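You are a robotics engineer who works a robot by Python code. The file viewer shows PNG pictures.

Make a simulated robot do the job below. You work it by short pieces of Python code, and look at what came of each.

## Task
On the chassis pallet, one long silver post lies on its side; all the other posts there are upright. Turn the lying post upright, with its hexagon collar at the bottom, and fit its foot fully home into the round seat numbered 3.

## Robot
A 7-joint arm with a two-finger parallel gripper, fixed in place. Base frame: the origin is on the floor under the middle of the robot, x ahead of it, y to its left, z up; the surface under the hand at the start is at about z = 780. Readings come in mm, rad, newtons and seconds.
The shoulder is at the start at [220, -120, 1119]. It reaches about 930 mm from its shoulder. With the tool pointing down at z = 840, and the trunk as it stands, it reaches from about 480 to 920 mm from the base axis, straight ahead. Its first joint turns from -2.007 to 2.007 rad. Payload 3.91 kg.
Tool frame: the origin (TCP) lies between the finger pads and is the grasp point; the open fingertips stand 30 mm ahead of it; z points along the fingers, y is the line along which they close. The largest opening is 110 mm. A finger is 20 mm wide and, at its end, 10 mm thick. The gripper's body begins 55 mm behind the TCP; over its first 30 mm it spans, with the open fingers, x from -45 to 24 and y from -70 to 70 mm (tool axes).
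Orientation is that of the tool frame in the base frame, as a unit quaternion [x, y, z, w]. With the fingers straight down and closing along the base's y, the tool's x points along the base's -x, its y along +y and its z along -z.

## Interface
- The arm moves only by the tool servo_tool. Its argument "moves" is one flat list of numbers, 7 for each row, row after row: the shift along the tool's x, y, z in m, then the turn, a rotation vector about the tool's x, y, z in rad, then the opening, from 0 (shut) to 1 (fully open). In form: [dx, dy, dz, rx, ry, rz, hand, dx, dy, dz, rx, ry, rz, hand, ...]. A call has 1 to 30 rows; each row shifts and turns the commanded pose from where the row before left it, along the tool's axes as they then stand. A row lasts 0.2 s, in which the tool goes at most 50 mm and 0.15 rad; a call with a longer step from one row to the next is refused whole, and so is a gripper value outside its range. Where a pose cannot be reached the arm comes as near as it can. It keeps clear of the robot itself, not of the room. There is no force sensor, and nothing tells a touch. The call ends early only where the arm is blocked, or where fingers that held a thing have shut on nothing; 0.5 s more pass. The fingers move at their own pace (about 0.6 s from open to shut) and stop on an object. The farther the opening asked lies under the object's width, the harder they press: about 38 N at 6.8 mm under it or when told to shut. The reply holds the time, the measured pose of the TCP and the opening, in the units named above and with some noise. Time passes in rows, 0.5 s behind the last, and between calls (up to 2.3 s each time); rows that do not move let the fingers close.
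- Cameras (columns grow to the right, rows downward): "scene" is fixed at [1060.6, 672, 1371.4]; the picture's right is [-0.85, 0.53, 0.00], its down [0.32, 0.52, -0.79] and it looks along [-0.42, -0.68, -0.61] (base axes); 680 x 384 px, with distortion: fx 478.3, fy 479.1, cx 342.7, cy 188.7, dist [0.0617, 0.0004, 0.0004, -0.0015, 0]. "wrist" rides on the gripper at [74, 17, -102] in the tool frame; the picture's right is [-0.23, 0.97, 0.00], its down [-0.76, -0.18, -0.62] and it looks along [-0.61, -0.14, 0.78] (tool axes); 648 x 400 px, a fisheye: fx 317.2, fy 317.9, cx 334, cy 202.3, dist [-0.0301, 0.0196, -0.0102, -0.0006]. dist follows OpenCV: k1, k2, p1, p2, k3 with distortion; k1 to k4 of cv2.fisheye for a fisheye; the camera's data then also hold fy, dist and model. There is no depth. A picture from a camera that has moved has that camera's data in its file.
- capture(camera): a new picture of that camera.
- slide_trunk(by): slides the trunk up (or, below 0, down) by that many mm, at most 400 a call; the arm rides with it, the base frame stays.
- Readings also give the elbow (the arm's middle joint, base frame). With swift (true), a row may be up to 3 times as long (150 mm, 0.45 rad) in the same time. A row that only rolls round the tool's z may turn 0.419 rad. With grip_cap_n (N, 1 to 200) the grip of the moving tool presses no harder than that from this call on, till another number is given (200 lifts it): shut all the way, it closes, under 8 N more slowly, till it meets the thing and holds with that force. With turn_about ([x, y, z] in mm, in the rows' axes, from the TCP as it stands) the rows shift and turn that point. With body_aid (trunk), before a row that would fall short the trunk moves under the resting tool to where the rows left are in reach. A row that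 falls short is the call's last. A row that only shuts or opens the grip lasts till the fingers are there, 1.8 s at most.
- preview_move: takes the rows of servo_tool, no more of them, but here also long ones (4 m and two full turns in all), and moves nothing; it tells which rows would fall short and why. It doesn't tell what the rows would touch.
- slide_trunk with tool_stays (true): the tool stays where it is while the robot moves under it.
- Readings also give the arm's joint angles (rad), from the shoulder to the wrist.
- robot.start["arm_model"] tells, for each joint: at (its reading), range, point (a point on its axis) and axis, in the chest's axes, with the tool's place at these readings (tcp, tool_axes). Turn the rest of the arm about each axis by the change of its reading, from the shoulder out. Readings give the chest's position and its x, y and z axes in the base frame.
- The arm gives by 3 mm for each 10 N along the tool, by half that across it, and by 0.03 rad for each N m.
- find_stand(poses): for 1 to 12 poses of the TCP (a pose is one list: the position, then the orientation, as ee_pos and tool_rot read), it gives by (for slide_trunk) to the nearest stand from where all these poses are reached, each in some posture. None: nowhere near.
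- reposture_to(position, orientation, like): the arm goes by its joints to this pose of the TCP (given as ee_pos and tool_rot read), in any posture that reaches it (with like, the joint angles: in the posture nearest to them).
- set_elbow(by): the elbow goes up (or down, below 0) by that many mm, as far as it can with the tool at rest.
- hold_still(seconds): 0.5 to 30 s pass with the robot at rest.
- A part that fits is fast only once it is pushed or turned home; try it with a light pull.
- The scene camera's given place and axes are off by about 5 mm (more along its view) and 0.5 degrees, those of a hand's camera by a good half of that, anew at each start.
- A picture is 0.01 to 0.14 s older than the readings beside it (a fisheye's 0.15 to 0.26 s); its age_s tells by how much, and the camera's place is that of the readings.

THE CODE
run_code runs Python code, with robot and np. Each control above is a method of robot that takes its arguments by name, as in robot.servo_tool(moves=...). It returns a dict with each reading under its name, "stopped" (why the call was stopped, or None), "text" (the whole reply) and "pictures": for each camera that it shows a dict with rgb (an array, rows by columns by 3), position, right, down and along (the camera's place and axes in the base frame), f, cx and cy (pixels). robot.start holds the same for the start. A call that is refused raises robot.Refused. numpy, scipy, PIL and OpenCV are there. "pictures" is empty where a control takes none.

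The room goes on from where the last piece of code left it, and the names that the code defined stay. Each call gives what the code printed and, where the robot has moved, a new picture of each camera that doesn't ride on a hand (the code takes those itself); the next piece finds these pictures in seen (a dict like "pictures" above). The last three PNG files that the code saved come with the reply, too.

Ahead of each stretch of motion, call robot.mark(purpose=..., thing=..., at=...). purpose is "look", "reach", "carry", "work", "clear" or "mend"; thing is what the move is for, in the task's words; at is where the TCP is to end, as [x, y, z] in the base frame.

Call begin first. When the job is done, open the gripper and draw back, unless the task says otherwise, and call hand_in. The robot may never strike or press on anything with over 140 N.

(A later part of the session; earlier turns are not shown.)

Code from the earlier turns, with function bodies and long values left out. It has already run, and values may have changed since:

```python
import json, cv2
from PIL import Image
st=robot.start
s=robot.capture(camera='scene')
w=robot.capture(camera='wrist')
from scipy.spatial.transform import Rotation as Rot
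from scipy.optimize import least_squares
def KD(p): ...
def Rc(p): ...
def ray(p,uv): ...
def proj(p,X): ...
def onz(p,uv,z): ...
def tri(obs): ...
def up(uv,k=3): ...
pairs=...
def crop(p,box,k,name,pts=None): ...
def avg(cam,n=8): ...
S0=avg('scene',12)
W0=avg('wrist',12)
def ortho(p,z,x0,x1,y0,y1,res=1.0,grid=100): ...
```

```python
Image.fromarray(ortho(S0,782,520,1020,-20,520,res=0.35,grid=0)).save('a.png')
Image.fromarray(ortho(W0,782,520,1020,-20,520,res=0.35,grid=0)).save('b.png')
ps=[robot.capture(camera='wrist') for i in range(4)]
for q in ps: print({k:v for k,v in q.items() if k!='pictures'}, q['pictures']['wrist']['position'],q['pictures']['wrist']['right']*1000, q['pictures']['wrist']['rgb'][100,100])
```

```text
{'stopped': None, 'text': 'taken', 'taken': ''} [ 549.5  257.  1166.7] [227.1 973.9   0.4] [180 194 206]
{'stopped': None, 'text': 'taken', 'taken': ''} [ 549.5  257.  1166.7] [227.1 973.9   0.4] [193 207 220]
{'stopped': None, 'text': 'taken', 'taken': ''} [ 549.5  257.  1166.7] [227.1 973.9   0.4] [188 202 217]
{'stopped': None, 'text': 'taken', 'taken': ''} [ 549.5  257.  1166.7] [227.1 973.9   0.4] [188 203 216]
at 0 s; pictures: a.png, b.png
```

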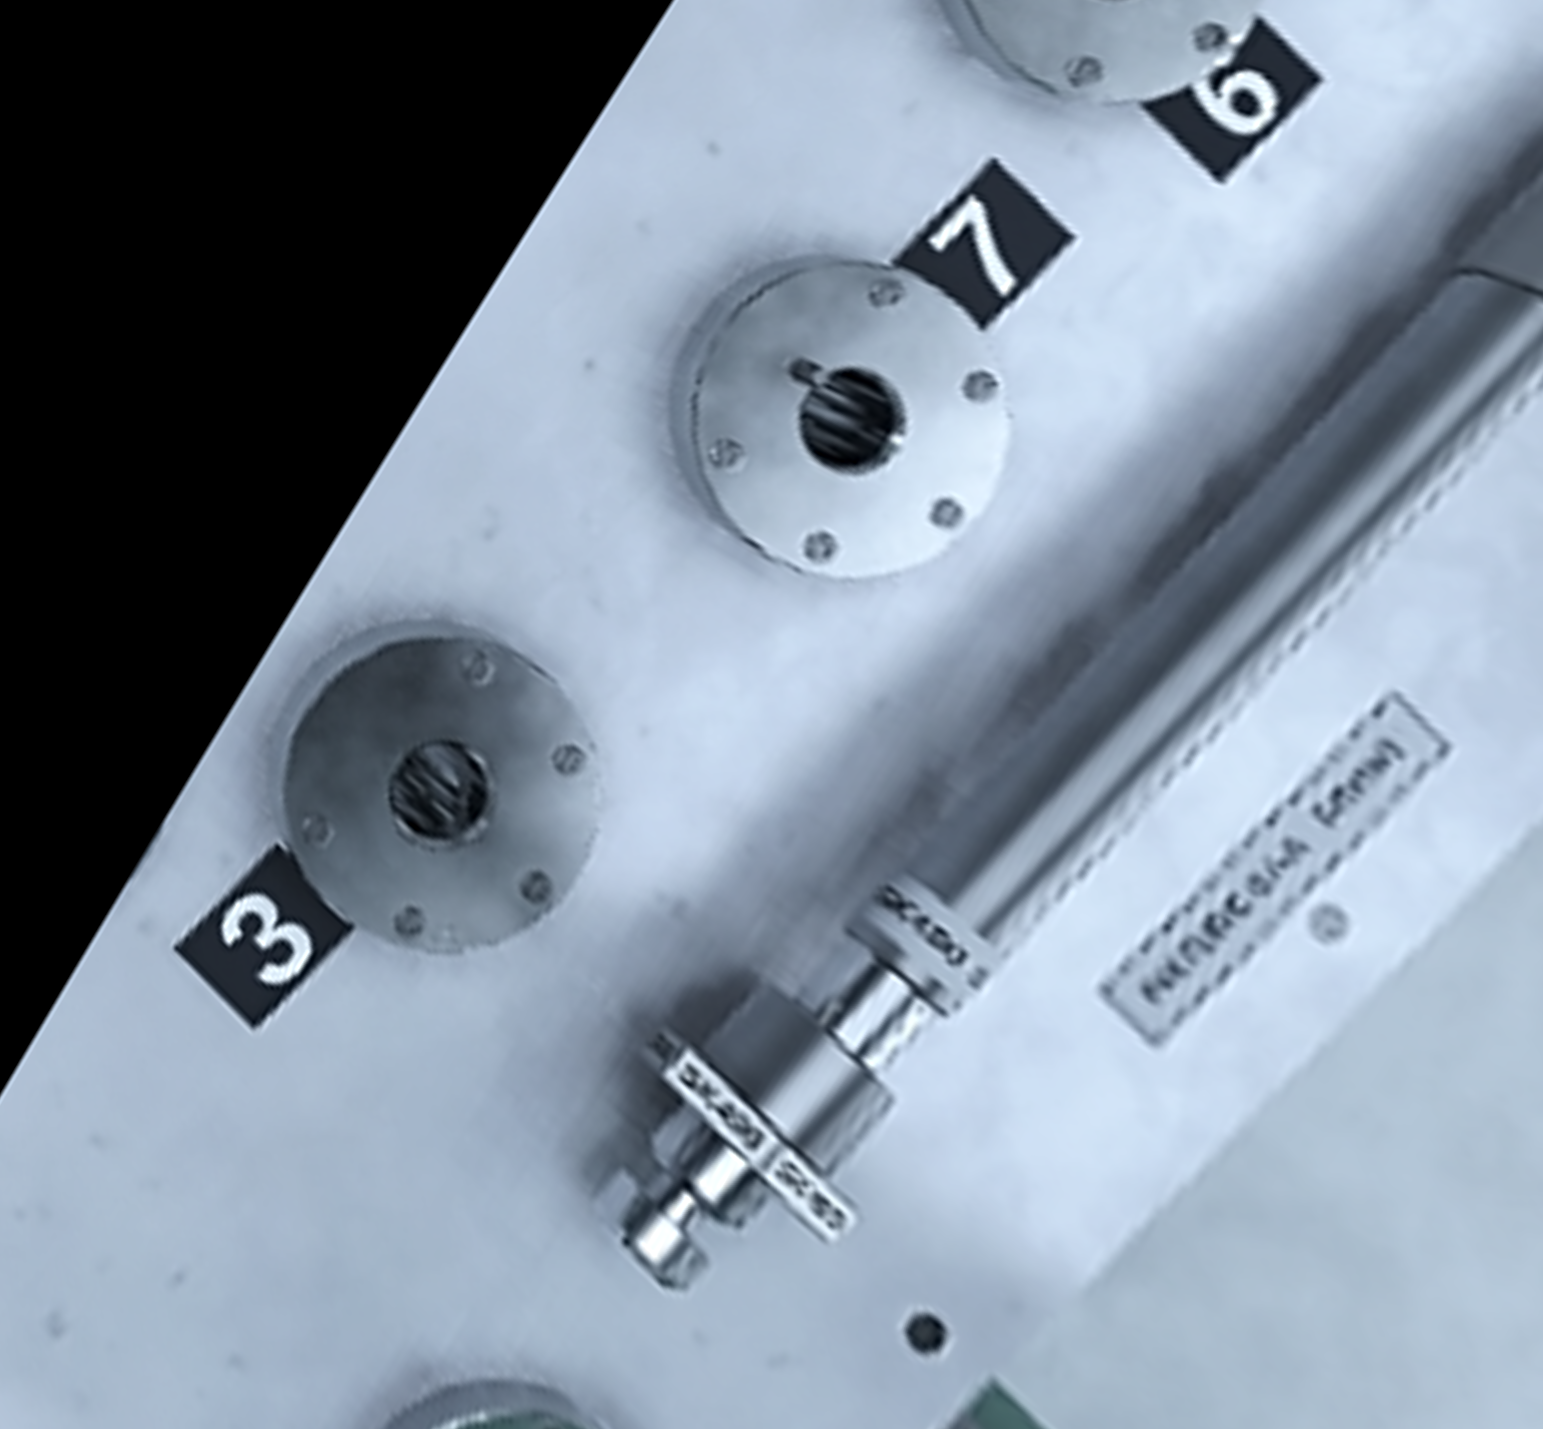

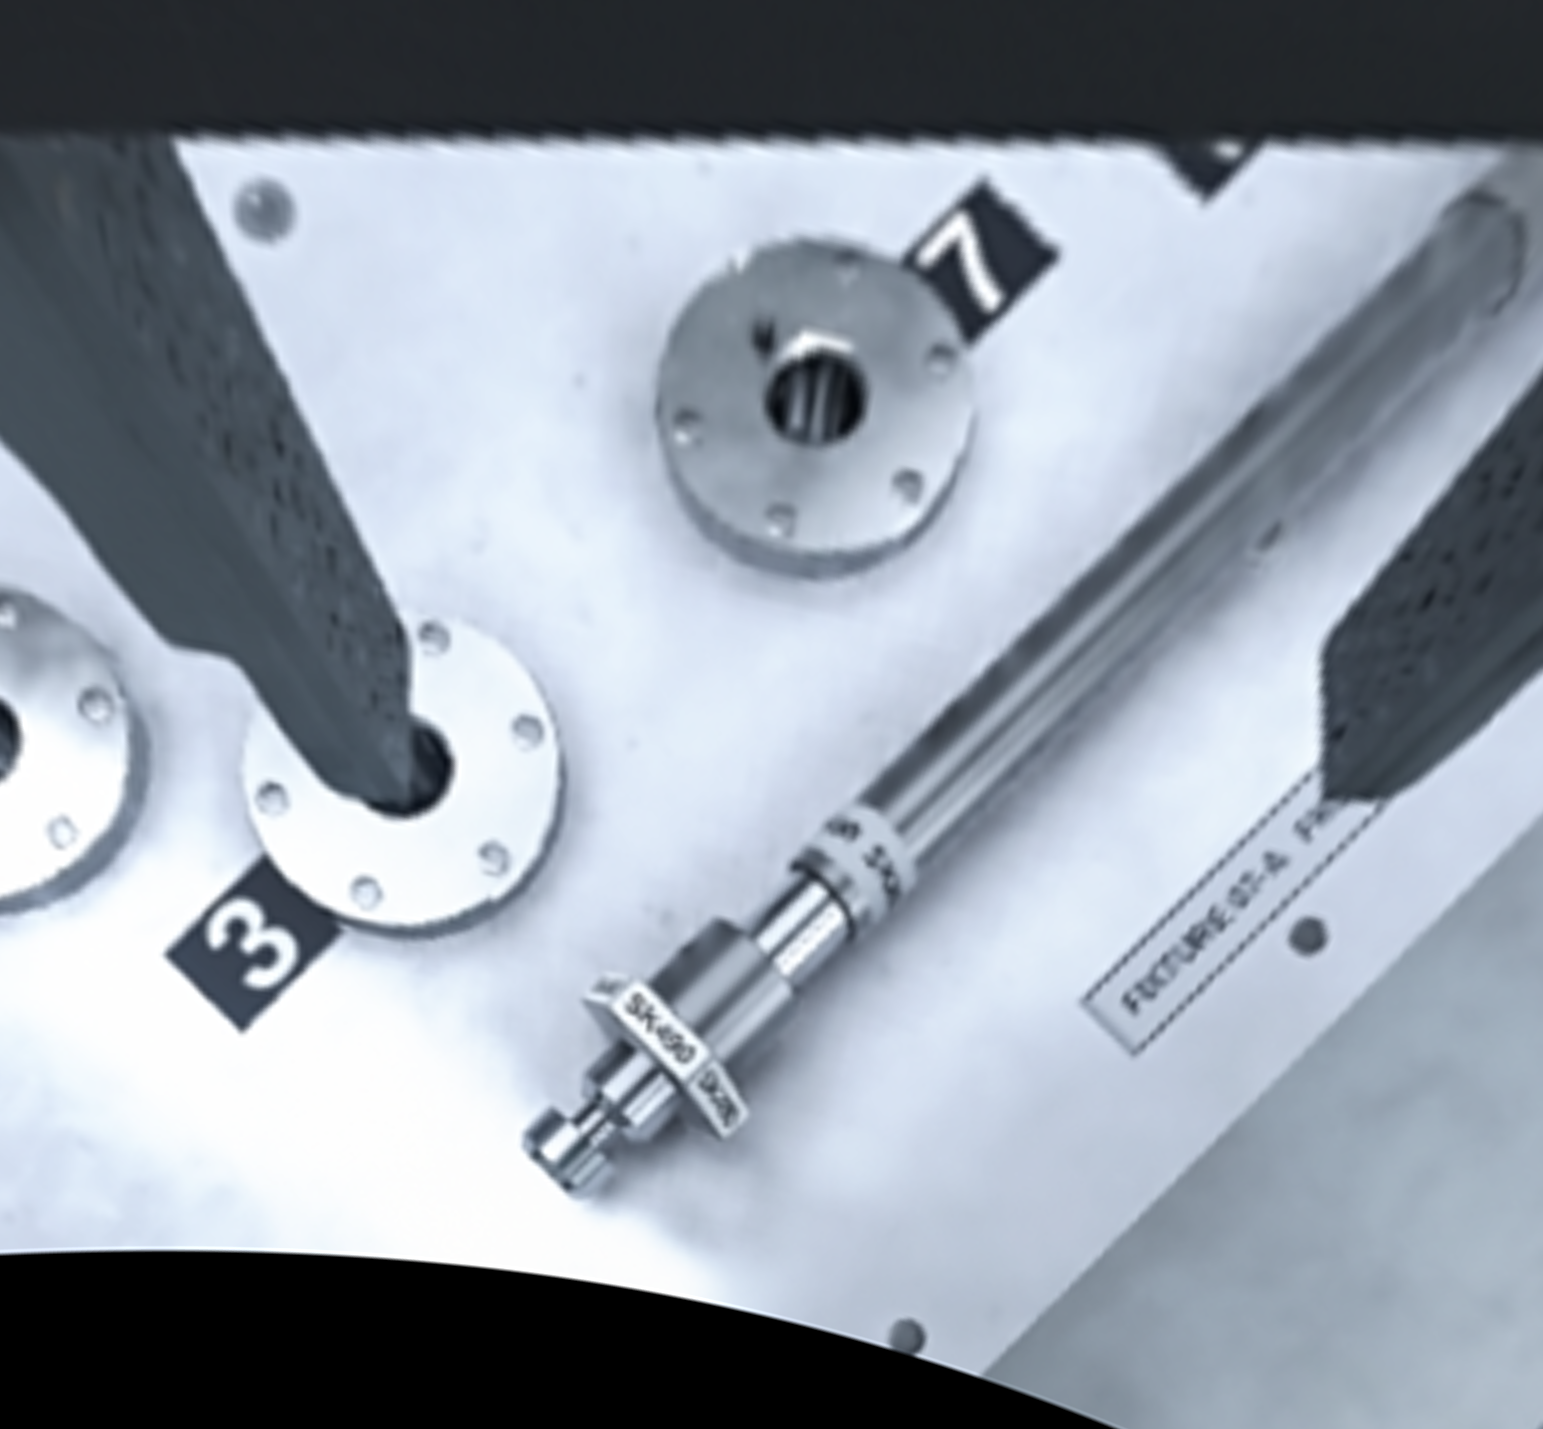

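```python
PICS={'S':S0,'W0':W0}
OBS=[]
def addortho(pid,feat,z,x1,y1,res,p=None):
    p=p or PICS[pid]
    for n,(c,r) in feat.items():
        OBS.append((pid,n,proj(p,[x1-r*res,y1-c*res,z])))
addortho('S',dict(p_l3a=(174,946),p_l3b=(255,1029),p_l7a=(993,157),p_l7b=(1076,237),p_l6a=(1222,183),p_h1=(925,1334),p_h2=(1329,924),p_fa=(1101,994),p_fb=(1157,1047),p_sp=(590,364),
 b_31=(476,667),b_32=(568,759),b_33=(536,888),b_34=(409,921),b_35=(316,829),b_71=(885,293),b_72=(980,385),b_73=(946,513),b_74=(820,546),b_75=(726,453),
 p_fc=(1394,692),p_fd=(1450,746),p_l6b=(1324,79)),782,1020,520,.35)
addortho('W0',dict(p_l3a=(164,954),p_l3b=(243,1033),p_l7a=(984,176),p_l7b=(1062,256),p_l6a=(1207,203),p_h1=(907,1337),p_h2=(1308,936),p_fa=(1081,1003),p_fb=(1135,1055),p_sp=(579,380),
 b_31=(432,637),b_32=(526,730),b_33=(493,858),b_34=(365,892),b_35=(271,798),b_71=(846,268),b_72=(940,360),b_73=(907,486),b_74=(780,520),b_75=(686,427)),782,1020,520,.35)
def corr(p,d):
    R=Rc(p); q=dict(p); q['position']=np.array(p['position'])+R@d[:3]
    R2=R@Rot.from_rotvec(d[3:6]/1000).as_matrix(); q['right'],q['down'],q['along']=R2.T
    return q
def BA(verbose=True):
    global DS,DW,DP,PT,ZP,ZB
    names=sorted({n for _,n,_ in OBS}); wp=[k for k in PICS if k!='S']
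    x0=[0]*12+[782,794]+[0]*6*len(wp); idx={}
    for n in names:
        pid,_,uv=[o for o in OBS if o[1]==n][0]
        X=onz(PICS[pid],uv,782 if n[0]=='p' else 794); idx[n]=len(x0); x0+=list(X[:2] if n[0] in'pb' else X)
    def P(x,n):
        i=idx[n]; return np.array([x[i],x[i+1],x[12] if n[0]=='p' else x[13] if n[0]=='b' else x[i+2]])
    def f(x):
        cams={'S':corr(PICS['S'],x[:6])}; r=[]
        for j,k in enumerate(wp): cams[k]=corr(corr(PICS[k],x[6:12]),x[14+6*j:20+6*j])
        for pid,n,uv in OBS: r+=list((proj(cams[pid],P(x,n))-uv)/0.3)
        r+=list(x[:6]/[4,4,6,6,6,6])+list(x[6:12]/[2.5,2.5,3.5,4,4,4])
        for j in range(len(wp)): r+=list(x[14+6*j:20+6*j]/[.3,.3,.3,.8,.8,.8])
        return np.array(r)
    s=least_squares(f,np.array(x0,float)); x=s.x
    C=np.linalg.inv(s.jac.T@s.jac); sd=np.sqrt(np.diag(C))
    DS,DW,ZP,ZB=x[:6],x[6:12],x[12],x[13]; DP={k:x[14+6*j:20+6*j] for j,k in enumerate(wp)}; PT={n:P(x,n) for n in names}
    r=s.fun[:2*len(OBS)].reshape(-1,2)*.3
    print('DS',DS,sd[:6],'\nDW',DW,sd[6:12],'\nz',ZP,ZB,sd[12:14],'rms',np.sqrt((r**2).mean()),DP)
    for o,e in zip(OBS,r):
        if np.linalg.norm(e)>.6: print(' big',o[0],o[1],e)
    print('sd b_33',sd[idx['b_33']:idx['b_33']+2])
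def cam(k): return corr(PICS['S'],DS) if k=='S' else corr(corr(PICS[k],DW),DP[k])
def circ(P):
    P=np.array(P)[:,:2]; s=least_squares(lambda c:np.linalg.norm(P-c[:2],axis=1)-c[2],[*P.mean(0),40]); return s.x,s.fun
BA()
print(circ([PT['b_3%d'%i] for i in range(1,6)]),circ([PT['b_7%d'%i] for i in range(1,6)]))
# views unrolled along the post's axis
def axisview(p,A,u,s0,s1,h=55,res=.33):
    # image on the plane that holds the axis and faces the camera
    v=np.cross(u,A-p['position']);v/=np.linalg.norm(v)
    s=np.arange(s0,s1,res);t=np.arange(-h,h+1e-6,res);S,T=np.meshgrid(s,t)
    uv=proj(p,A+S.reshape(-1,1)*u+T.reshape(-1,1)*v).astype(np.float32)
    a=cv2.remap(p['rgb'],uv[:,0].reshape(S.shape),uv[:,1].reshape(S.shape),cv2.INTER_CUBIC)
    for x in range(int(np.ceil(s0/50))*50,int(s1),50):
        c=int(round((x-s0)/res));cv2.putText(a,str(x),(c+2,12),0,.45,(255,0,0),1)
        for y in range(-50,51,10): cv2.circle(a,(c,int(round((y+h)/res))),2 if y==0 else 1,(255,0,0),-1)
    return a
A=np.array([641,283,ZP+35]);B=np.array([975,-50,ZP+21]);u=(B-A)/np.linalg.norm(B-A)
Image.fromarray(np.vstack([axisview(cam(k),A,u,-80,520) for k in PICS])).save('a.png')
```

```text
DS [ 3.55  2.56 -0.69 -1.64 -1.22  6.96] [3.04 2.97 5.39 2.1  3.1  2.49] 
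DW [-1.11  1.3   0.22 -1.85 -1.84  0.  ] [2.39 2.35 2.85 2.25 3.29 2.97] 
z 778.3260647979698 791.3529234835968 [4.55 4.41] rms 0.10563744211559331 {'W0': array([-0.02,  0.02,  0.  , -0.07, -0.07,  0.  ])}
sd b_33 [2.53 2.53]
(array([749.34, 375.18,  45.05]), array([ 0.06, -0.15,  0.18, -0.12,  0.03])) (array([876.74, 233.21,  44.98]), array([-0.14,  0.1 ,  0.08, -0.22,  0.18]))
at 0 s; pictures: a.png
```

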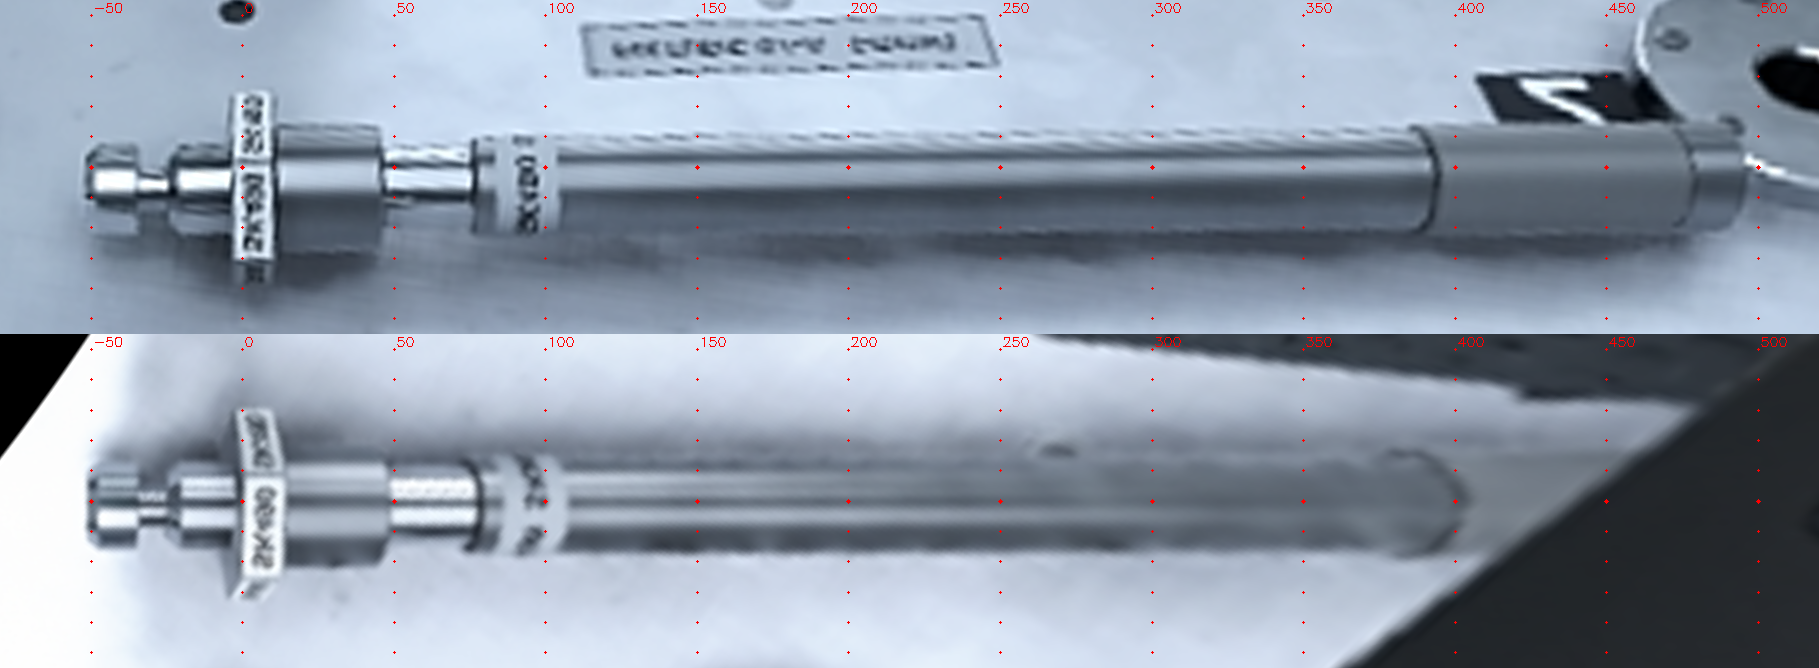

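```python
def fitaxis(meas,A,u):
    # meas: (cam, s, t) centre offsets read in axisview pictures
    rays=[]
    for p,s,t in meas:
        v=np.cross(u,A-p['position']);v/=np.linalg.norm(v); X=A+s*u+t*v; d=X-p['position']; rays.append((p['position'],d/np.linalg.norm(d)))
    e1=np.cross(u,[0,0,1.]) if abs(u[2])<.9 else np.cross(u,[1.,0,0]);e1/=np.linalg.norm(e1);e2=np.cross(u,e1)
    def g(x):
        uu=u+(x[2]*e1+x[3]*e2)/500; return A+x[0]*e1+x[1]*e2,uu/np.linalg.norm(uu)
    def f(x):
        a,uu=g(x); return [np.dot(a-o,np.cross(uu,d))/np.linalg.norm(np.cross(uu,d)) for o,d in rays]
    s=least_squares(f,np.zeros(4)); print('res',s.fun); return g(s.x)
A,u=fitaxis([(cam('S'),0,7),(cam('S'),450,3.5),(cam('W0'),0,2.3),(cam('W0'),380,1.0)],A,u)
A=A-3*u
print(A,u*1000,A+490*u,A+205*u)
def pose(r): return np.array(r['ee_pos'],float),Rot.from_quat(r['tool_rot']).as_matrix()
def rows(P0,R0,seq):
    out=[];P,R=P0,R0
    for Pn,Rn,h in seq:
        out+=list(R.T@(Pn-P)/1000)+list(Rot.from_matrix(R.T@Rn).as_rotvec())+[h];P,R=Pn,Rn
    return [float(x) for x in out]
def slerp(R0,R1,t): return R0@Rot.from_rotvec(Rot.from_matrix(R0.T@R1).as_rotvec()*t).as_matrix()
def ease(t): return t*t*(3-2*t)
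def frame(x,z):
    x=np.array(x,float);x/=np.linalg.norm(x);y=np.cross(z,x);y/=np.linalg.norm(y);return np.c_[x,y,np.cross(x,y)]
P0,R0=pose(robot.start)
RG=frame(-u,[0,0,-1]);G=A+205*u-RG[:,2]*11
PRE=G-RG[:,2]*90
SEAT=np.array([749.3,375.2,791.3])
for az in (45,30,60):
    a=np.radians(az);RI=frame([0,0,-1],[np.cos(a),np.sin(a),0])
    I=SEAT+[0,0,205]-RI[:,2]*11
    seq=[(PRE,RG,.65),(G,RG,.65),(G+[0,0,60],RG,.65),((G+I)/2+[0,0,150],slerp(RG,RI,.5),.65),(I+[0,0,80],RI,.65),(I,RI,.65),(I-RI[:,2]*100,RI,.65)]
    r=robot.preview_move(moves=rows(P0,R0,seq));print(az,r['text'])
am=robot.start['arm_model']
def fk(q,chest=np.array([221.0,-0.2,1119.3]),alljoints=False):
    R=np.eye(3);t=np.zeros(3);pts=[]
    for i in range(7):
        a=np.array(am['axis'][i]);a=a/np.linalg.norm(a);p=np.array(am['point'][i]);pts.append(R@p+t+chest)
        Ri=Rot.from_rotvec(a*(q[i]-am['at'][i])).as_matrix();t=t+R@(p-Ri@p);R=R@Ri
    o=(R@np.array(am['tcp'])+t+chest,R@np.array(am['tool_axes']).T)
    return (*o,pts) if alljoints else o
def ik(P,R,q0):
    def f(q):
        p,r=fk(q);return np.r_[p-P,300*Rot.from_matrix(r.T@R).as_rotvec(),(q-q0)*1]
    return least_squares(f,q0).x
q=np.array(am['at'])
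for t in np.linspace(0,1,5): q=ik(P0+(G-P0)*t,slerp(R0,RG,t),q)
print(q);qg=q
for az in (30,45,60):
    a=np.radians(az);RI=frame([0,0,-1],[np.cos(a),np.sin(a),0]);I=SEAT+[0,0,205]-RI[:,2]*11;q=qg
    for t in np.linspace(0,1,11):
        q=ik(G+(I+[0,0,80]-G)*t,slerp(RG,RI,t),q);print(az,round(t,1),q)
    print(ik(I,RI,q),fk(ik(I,RI,q),alljoints=True)[2][3])
```

```text
res [ 0.  0. -0.  0.]
[641.47 287.97 807.35] [ 704.44 -709.37  -23.66] [986.65 -59.62 795.76] [785.88 142.55 802.5 ]
45 every row is in reach
30 every row is in reach
60 every row is in reach
[-0.5   1.16 -0.14  1.22  0.21  0.78  1.08]
30 0.0 [-0.5   1.16 -0.14  1.22  0.21  0.78  1.08]
30 0.1 [-0.6   1.07 -0.18  1.36  0.16  0.59  1.08]
30 0.2 [-0.72  1.   -0.26  1.48  0.11  0.41  1.1 ]
30 0.3 [-0.87  0.96 -0.38  1.57  0.06  0.25  1.13]
30 0.4 [-1.03  0.95 -0.52  1.65  0.05  0.1   1.14]
30 0.5 [-1.2   0.98 -0.68  1.7   0.06 -0.05  1.14]
30 0.6 [-1.34  1.03 -0.83  1.75  0.1  -0.19  1.12]
30 0.7 [-1.45  1.1  -0.95  1.77  0.15 -0.32  1.08]
30 0.8 [-1.53  1.17 -1.05  1.78  0.21 -0.45  1.04]
30 0.9 [-1.58  1.25 -1.13  1.78  0.27 -0.58  0.99]
30 1.0 [-1.6   1.32 -1.21  1.76  0.32 -0.7   0.94]
[-1.58  1.49 -1.15  1.71  0.49 -0.74  0.91] [ 251.27  261.7  1134.89]
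45 0.0 [-0.5   1.16 -0.14  1.22  0.21  0.78  1.08]
45 0.1 [-0.58  1.06 -0.16  1.38  0.16  0.56  1.05]
45 0.2 [-0.68  0.98 -0.21  1.51  0.11  0.36  1.03]
45 0.3 [-0.79  0.93 -0.28  1.61  0.07  0.17  1.02]
45 0.4 [-0.91  0.9  -0.38  1.7   0.05 -0.02  0.99]
45 0.5 [-1.03  0.89 -0.48  1.76  0.05 -0.21  0.95]
45 0.6 [-1.12  0.9  -0.57  1.81  0.07 -0.39  0.88]
45 0.7 [-1.19  0.91 -0.63  1.84  0.08 -0.57  0.8 ]
45 0.8 [-1.24  0.94 -0.68  1.84  0.07 -0.74  0.73]
45 0.9 [-1.26  0.97 -0.72  1.83  0.05 -0.91  0.67]
45 1.0 [-1.27  1.   -0.75  1.79  0.01 -1.06  0.61]
[-1.23  1.17 -0.7   1.74  0.12 -1.15  0.59] [ 362.44  213.68 1243.37]
60 0.0 [-0.5   1.16 -0.14  1.22  0.21  0.78  1.08]
60 0.1 [-0.56  1.06 -0.13  1.39  0.16  0.54  1.02]
60 0.2 [-0.62  0.97 -0.14  1.53  0.11  0.32  0.96]
60 0.3 [-0.67  0.9  -0.15  1.64  0.06  0.1   0.91]
60 0.4 [-0.73  0.86 -0.18  1.73  0.01 -0.12  0.86]
60 0.5 [-0.78  0.83 -0.21  1.8  -0.03 -0.32  0.79]
60 0.6 [-0.82  0.82 -0.24  1.84 -0.08 -0.52  0.71]
60 0.7 [-0.84  0.82 -0.25  1.86 -0.15 -0.71  0.64]
60 0.8 [-0.85  0.83 -0.27  1.85 -0.23 -0.87  0.57]
60 0.9 [-0.86  0.85 -0.29  1.81 -0.32 -1.02  0.5 ]
60 1.0 [-0.86  0.88 -0.31  1.74 -0.42 -1.15  0.44]
[-0.84  1.05 -0.29  1.69 -0.36 -1.25  0.38] [ 461.03  131.61 1279.56]
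at 0 s; pictures: scene
```

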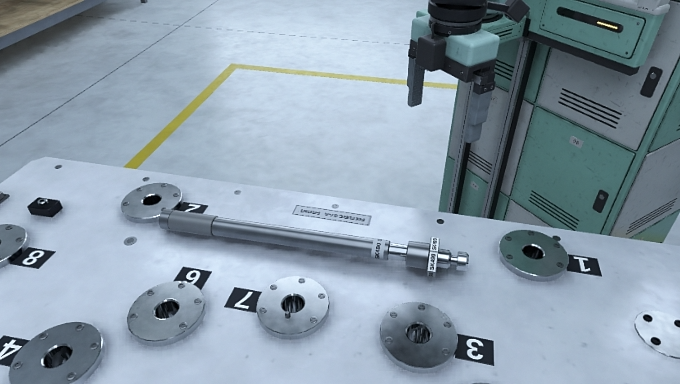

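```python
CP,CR=P0.copy(),R0.copy()
LOG=[]
def go(seq,**kw):
    global CP,CR,last
    r=robot.servo_tool(moves=rows(CP,CR,seq),**kw);last=r
    CP,CR=seq[-1][0].copy(),seq[-1][1].copy()
    p,R=pose(r);print(r['text']);print('err pos',p-CP,'err rot mrad (tool)',Rot.from_matrix(CR.T@R).as_rotvec()*1000,'stopped',r['stopped'])
    LOG.append((CP,CR,r));return r
def line(P1,R1,h0,h1,n,e=ease): return [(CP+(P1-CP)*e(t),slerp(CR,R1,e(t)),h0+(h1-h0)*e(t)) for t in np.arange(1,n+1)/n]
robot.mark(purpose='reach',thing='the lying silver post',at=[float(x) for x in G])
r1=go(line(PRE,RG,1,.65,9))
W1=avg('wrist',12);S1=avg('scene',12);PICS['W1']=W1;DP['W1']=np.zeros(6)
crop(W1,(0,0,648,400),3,'a.png')
Image.fromarray(ortho(W1,782,680,1180,-170,370,res=0.35,grid=0)).save('b.png')
Image.fromarray(np.vstack([axisview(cam(k),A,u,-80,520) for k in PICS])).save('c.png')
```

```text
t: 3.0
ee_pos: [788.3, 140.2, 905.4]
tool_rot: [0.383, 0.924, 0.004, -0.01]
gripper_width: 73.0
joint angles: [-0.513, 0.991, -0.159, 1.278, 0.195, 0.892, 1.089]
elbow: [519.2, 42.0, 1295.5]
joints allow a turn about the tool's z of: [2.269, -4.712]
trunk travel left (down, up): [-694.0, 296.0]
chest position: [221.3, -0.4, 1119.3]
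chest axes: [[1.0, 0.0, -0.0011], [0.0, 1.0, 0.0001], [0.0011, -0.0001, 1.0]]
err pos [ 0.73 -0.66  1.93] err rot mrad (tool) [ 0.34 -2.13 -2.99] stopped None
at 3 s; pictures: scene, a.png, b.png, c.png
```

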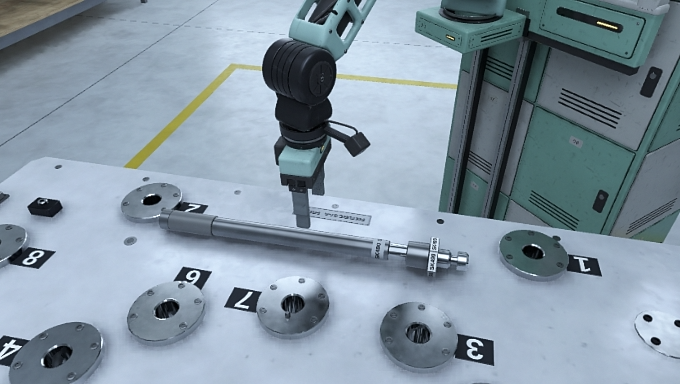

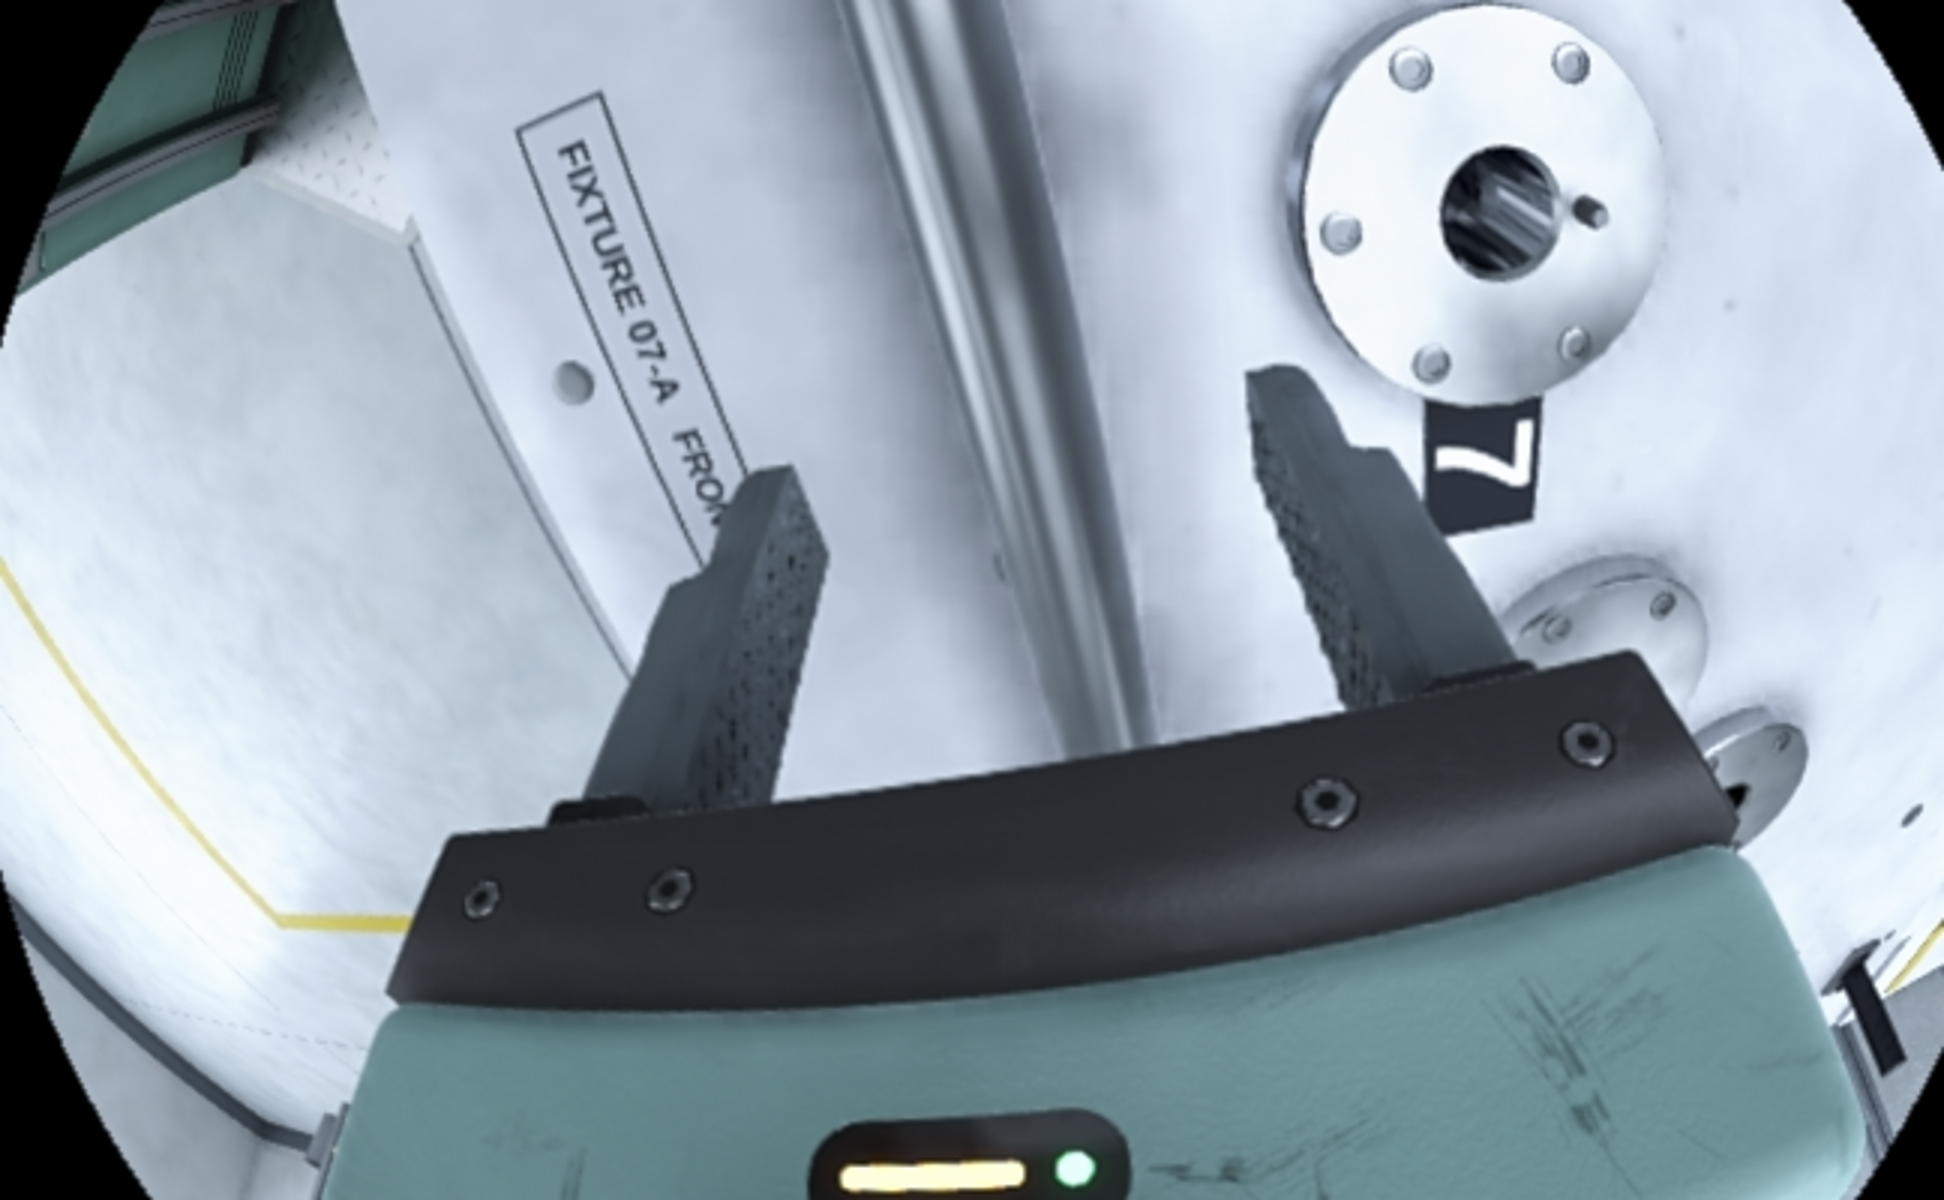

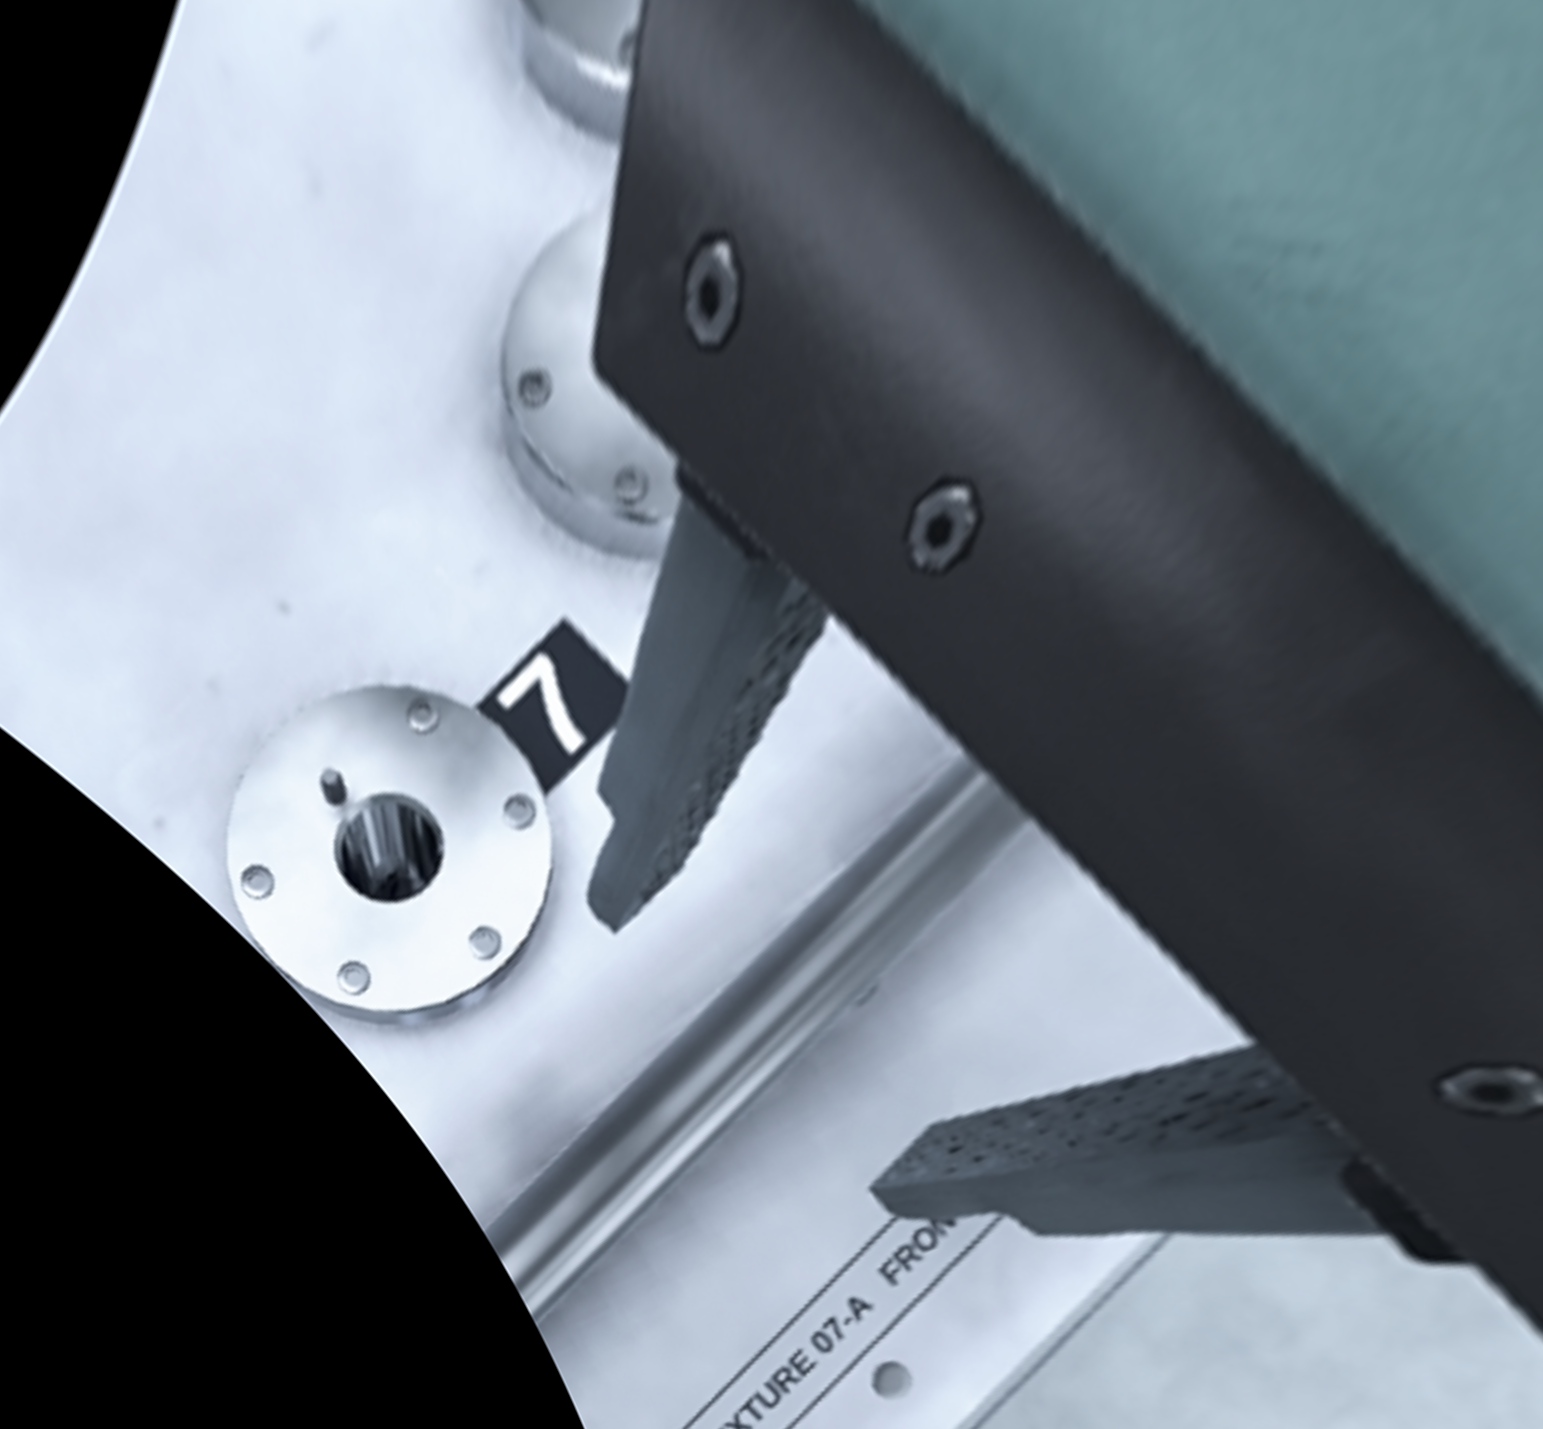

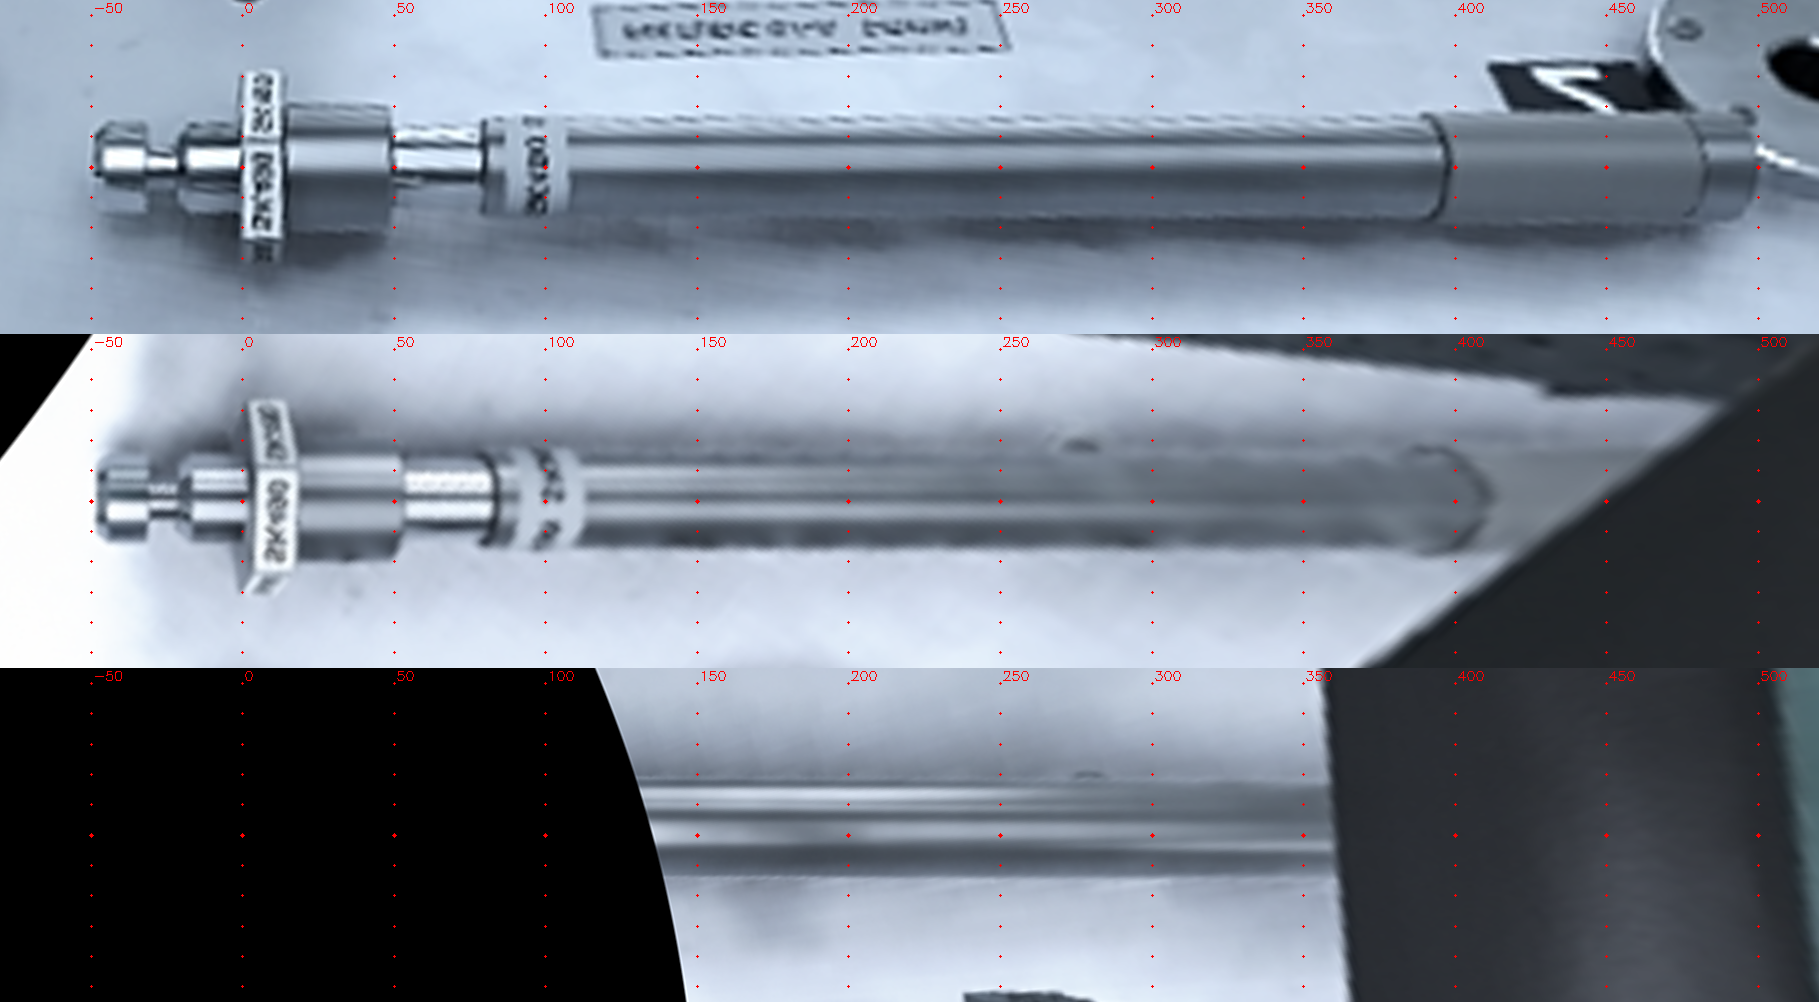

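```python
addortho('W1',dict(b_71=(423,716),b_72=(518,811),b_73=(484,942),b_74=(353,977),b_75=(257,881),p_l7a=(564,618),p_h2=(892,1379),p_sp=(159,822),b_65=(534,386),b_64=(631,484),p_sp2=(283,607)),782,1180,370,.35)
OBS.append(('W1','p_fa',np.array(up((601,92)))));OBS.append(('W1','p_fb',np.array(up((517,130)))))
addortho('S',dict(b_64=(1083,70),p_sp2=(712,148)),782,1020,520,.35);OBS.append(('S','b_65',np.array(up((549,976)))))
old={k:cam(k) for k in PICS}
def axpix(p,A,u,s,t):
    v=np.cross(u,A-p['position']);v/=np.linalg.norm(v);return proj(p,A+s*u+t*v)
AX=[(k,axpix(old[k],A,u,s,t)) for k,s,t in [('S',0,0),('S',450,0),('W0',0,-.5),('W0',390,0),('W1',150,-2.4),('W1',300,-2.2)]]
BA()
print(circ([PT['b_3%d'%i] for i in range(1,6)]),circ([PT['b_7%d'%i] for i in range(1,6)]))
def fitaxis2(rays,A,u):
    e1=np.cross(u,[0,0,1.]) if abs(u[2])<.9 else np.cross(u,[1.,0,0]);e1/=np.linalg.norm(e1);e2=np.cross(u,e1)
    def g(x):
        uu=u+(x[2]*e1+x[3]*e2)/500; return A+x[0]*e1+x[1]*e2,uu/np.linalg.norm(uu)
    def f(x):
        a,uu=g(x); return [np.dot(a-o,np.cross(uu,d))/np.linalg.norm(np.cross(uu,d)) for o,d in rays]
    s=least_squares(f,np.zeros(4)); print('res',s.fun); return g(s.x)
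A2,u2=fitaxis2([(cam(k)['position'],ray(cam(k),uv)) for k,uv in AX],A,u);print(A2,u2*1000,A2+205*u2,A2+490*u2)
p1,R1=pose(r1)
print('cam in tool',R1.T@(W1['position']-p1), (R1.T@Rc(W1)).T*1000, R0.T@(W0['position']-P0),(R0.T@Rc(W0)).T*1000)
for k,(p,R,w_) in dict(W0=(P0,R0,109.8),W1=(p1,R1,73.)).items():
    print(k,[(proj(cam(k),p+R@np.array(t))+.5)*3-.5 for t in [(10,-w_/2,30),(-10,-w_/2,30),(10,w_/2,30)]])
pts=[proj(cam('S'),p1+R1@np.array([x,s*y,30])) for x in(10,-10) for y in(36.5,46.5) for s in(1,-1)]
crop(S1,(260,130,380,240),10,'a.png',pts);
Image.fromarray(ortho(cam('W1'),ZB-1,817,937,173,293,res=0.1,grid=10)).save('b.png')
```

```text
DS [ 4.95 -2.1   9.04 -1.5  -1.85  7.73] [2.42 2.4  3.37 1.91 2.56 2.21] 
DW [-3.67  0.48  0.31 -1.38 -6.96 -1.32] [1.27 1.77 2.16 1.7  2.24 2.52] 
z 781.4615218524987 794.4838088792386 [2.69 2.67] rms 0.13431929858095273 {'W0': array([-0.06,  0.23, -0.12, -0.49,  0.04, -0.13]), 'W1': array([ 0.01, -0.22,  0.12,  0.44, -0.32,  0.08])}
sd b_33 [1.27 1.43]
(array([745.89, 369.33,  44.58]), array([ 0.06, -0.14,  0.16, -0.1 ,  0.02])) (array([871.97, 228.73,  44.52]), array([-0.06,  0.04,  0.05, -0.11,  0.09]))
res [-0.   -0.01 -0.01 -0.03 -0.01  0.06]
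[637.71 284.14 810.23] [ 704.18 -709.65  -23.05] [782.07 138.66 805.5 ] [982.76 -63.58 798.93]
cam in tool [  74.73   16.98 -103.22] [[-228.52  973.54   -1.71]
 [-760.31 -179.57 -624.25]
 [-608.03 -141.36  781.23]] [  73.6    17.4  -102.35] [[-227.17  973.85   -0.83]
 [-760.52 -177.94 -624.46]
 [-608.28 -141.23  781.06]]
W0 [array([697.35, 473.54]), array([740.89, 566.87]), array([1360.19,  338.52])]
W1 [array([801.88, 455.08]), array([841. , 552.4]), array([1250.75,  362.83])]
at 3 s; pictures: a.png, b.png
```

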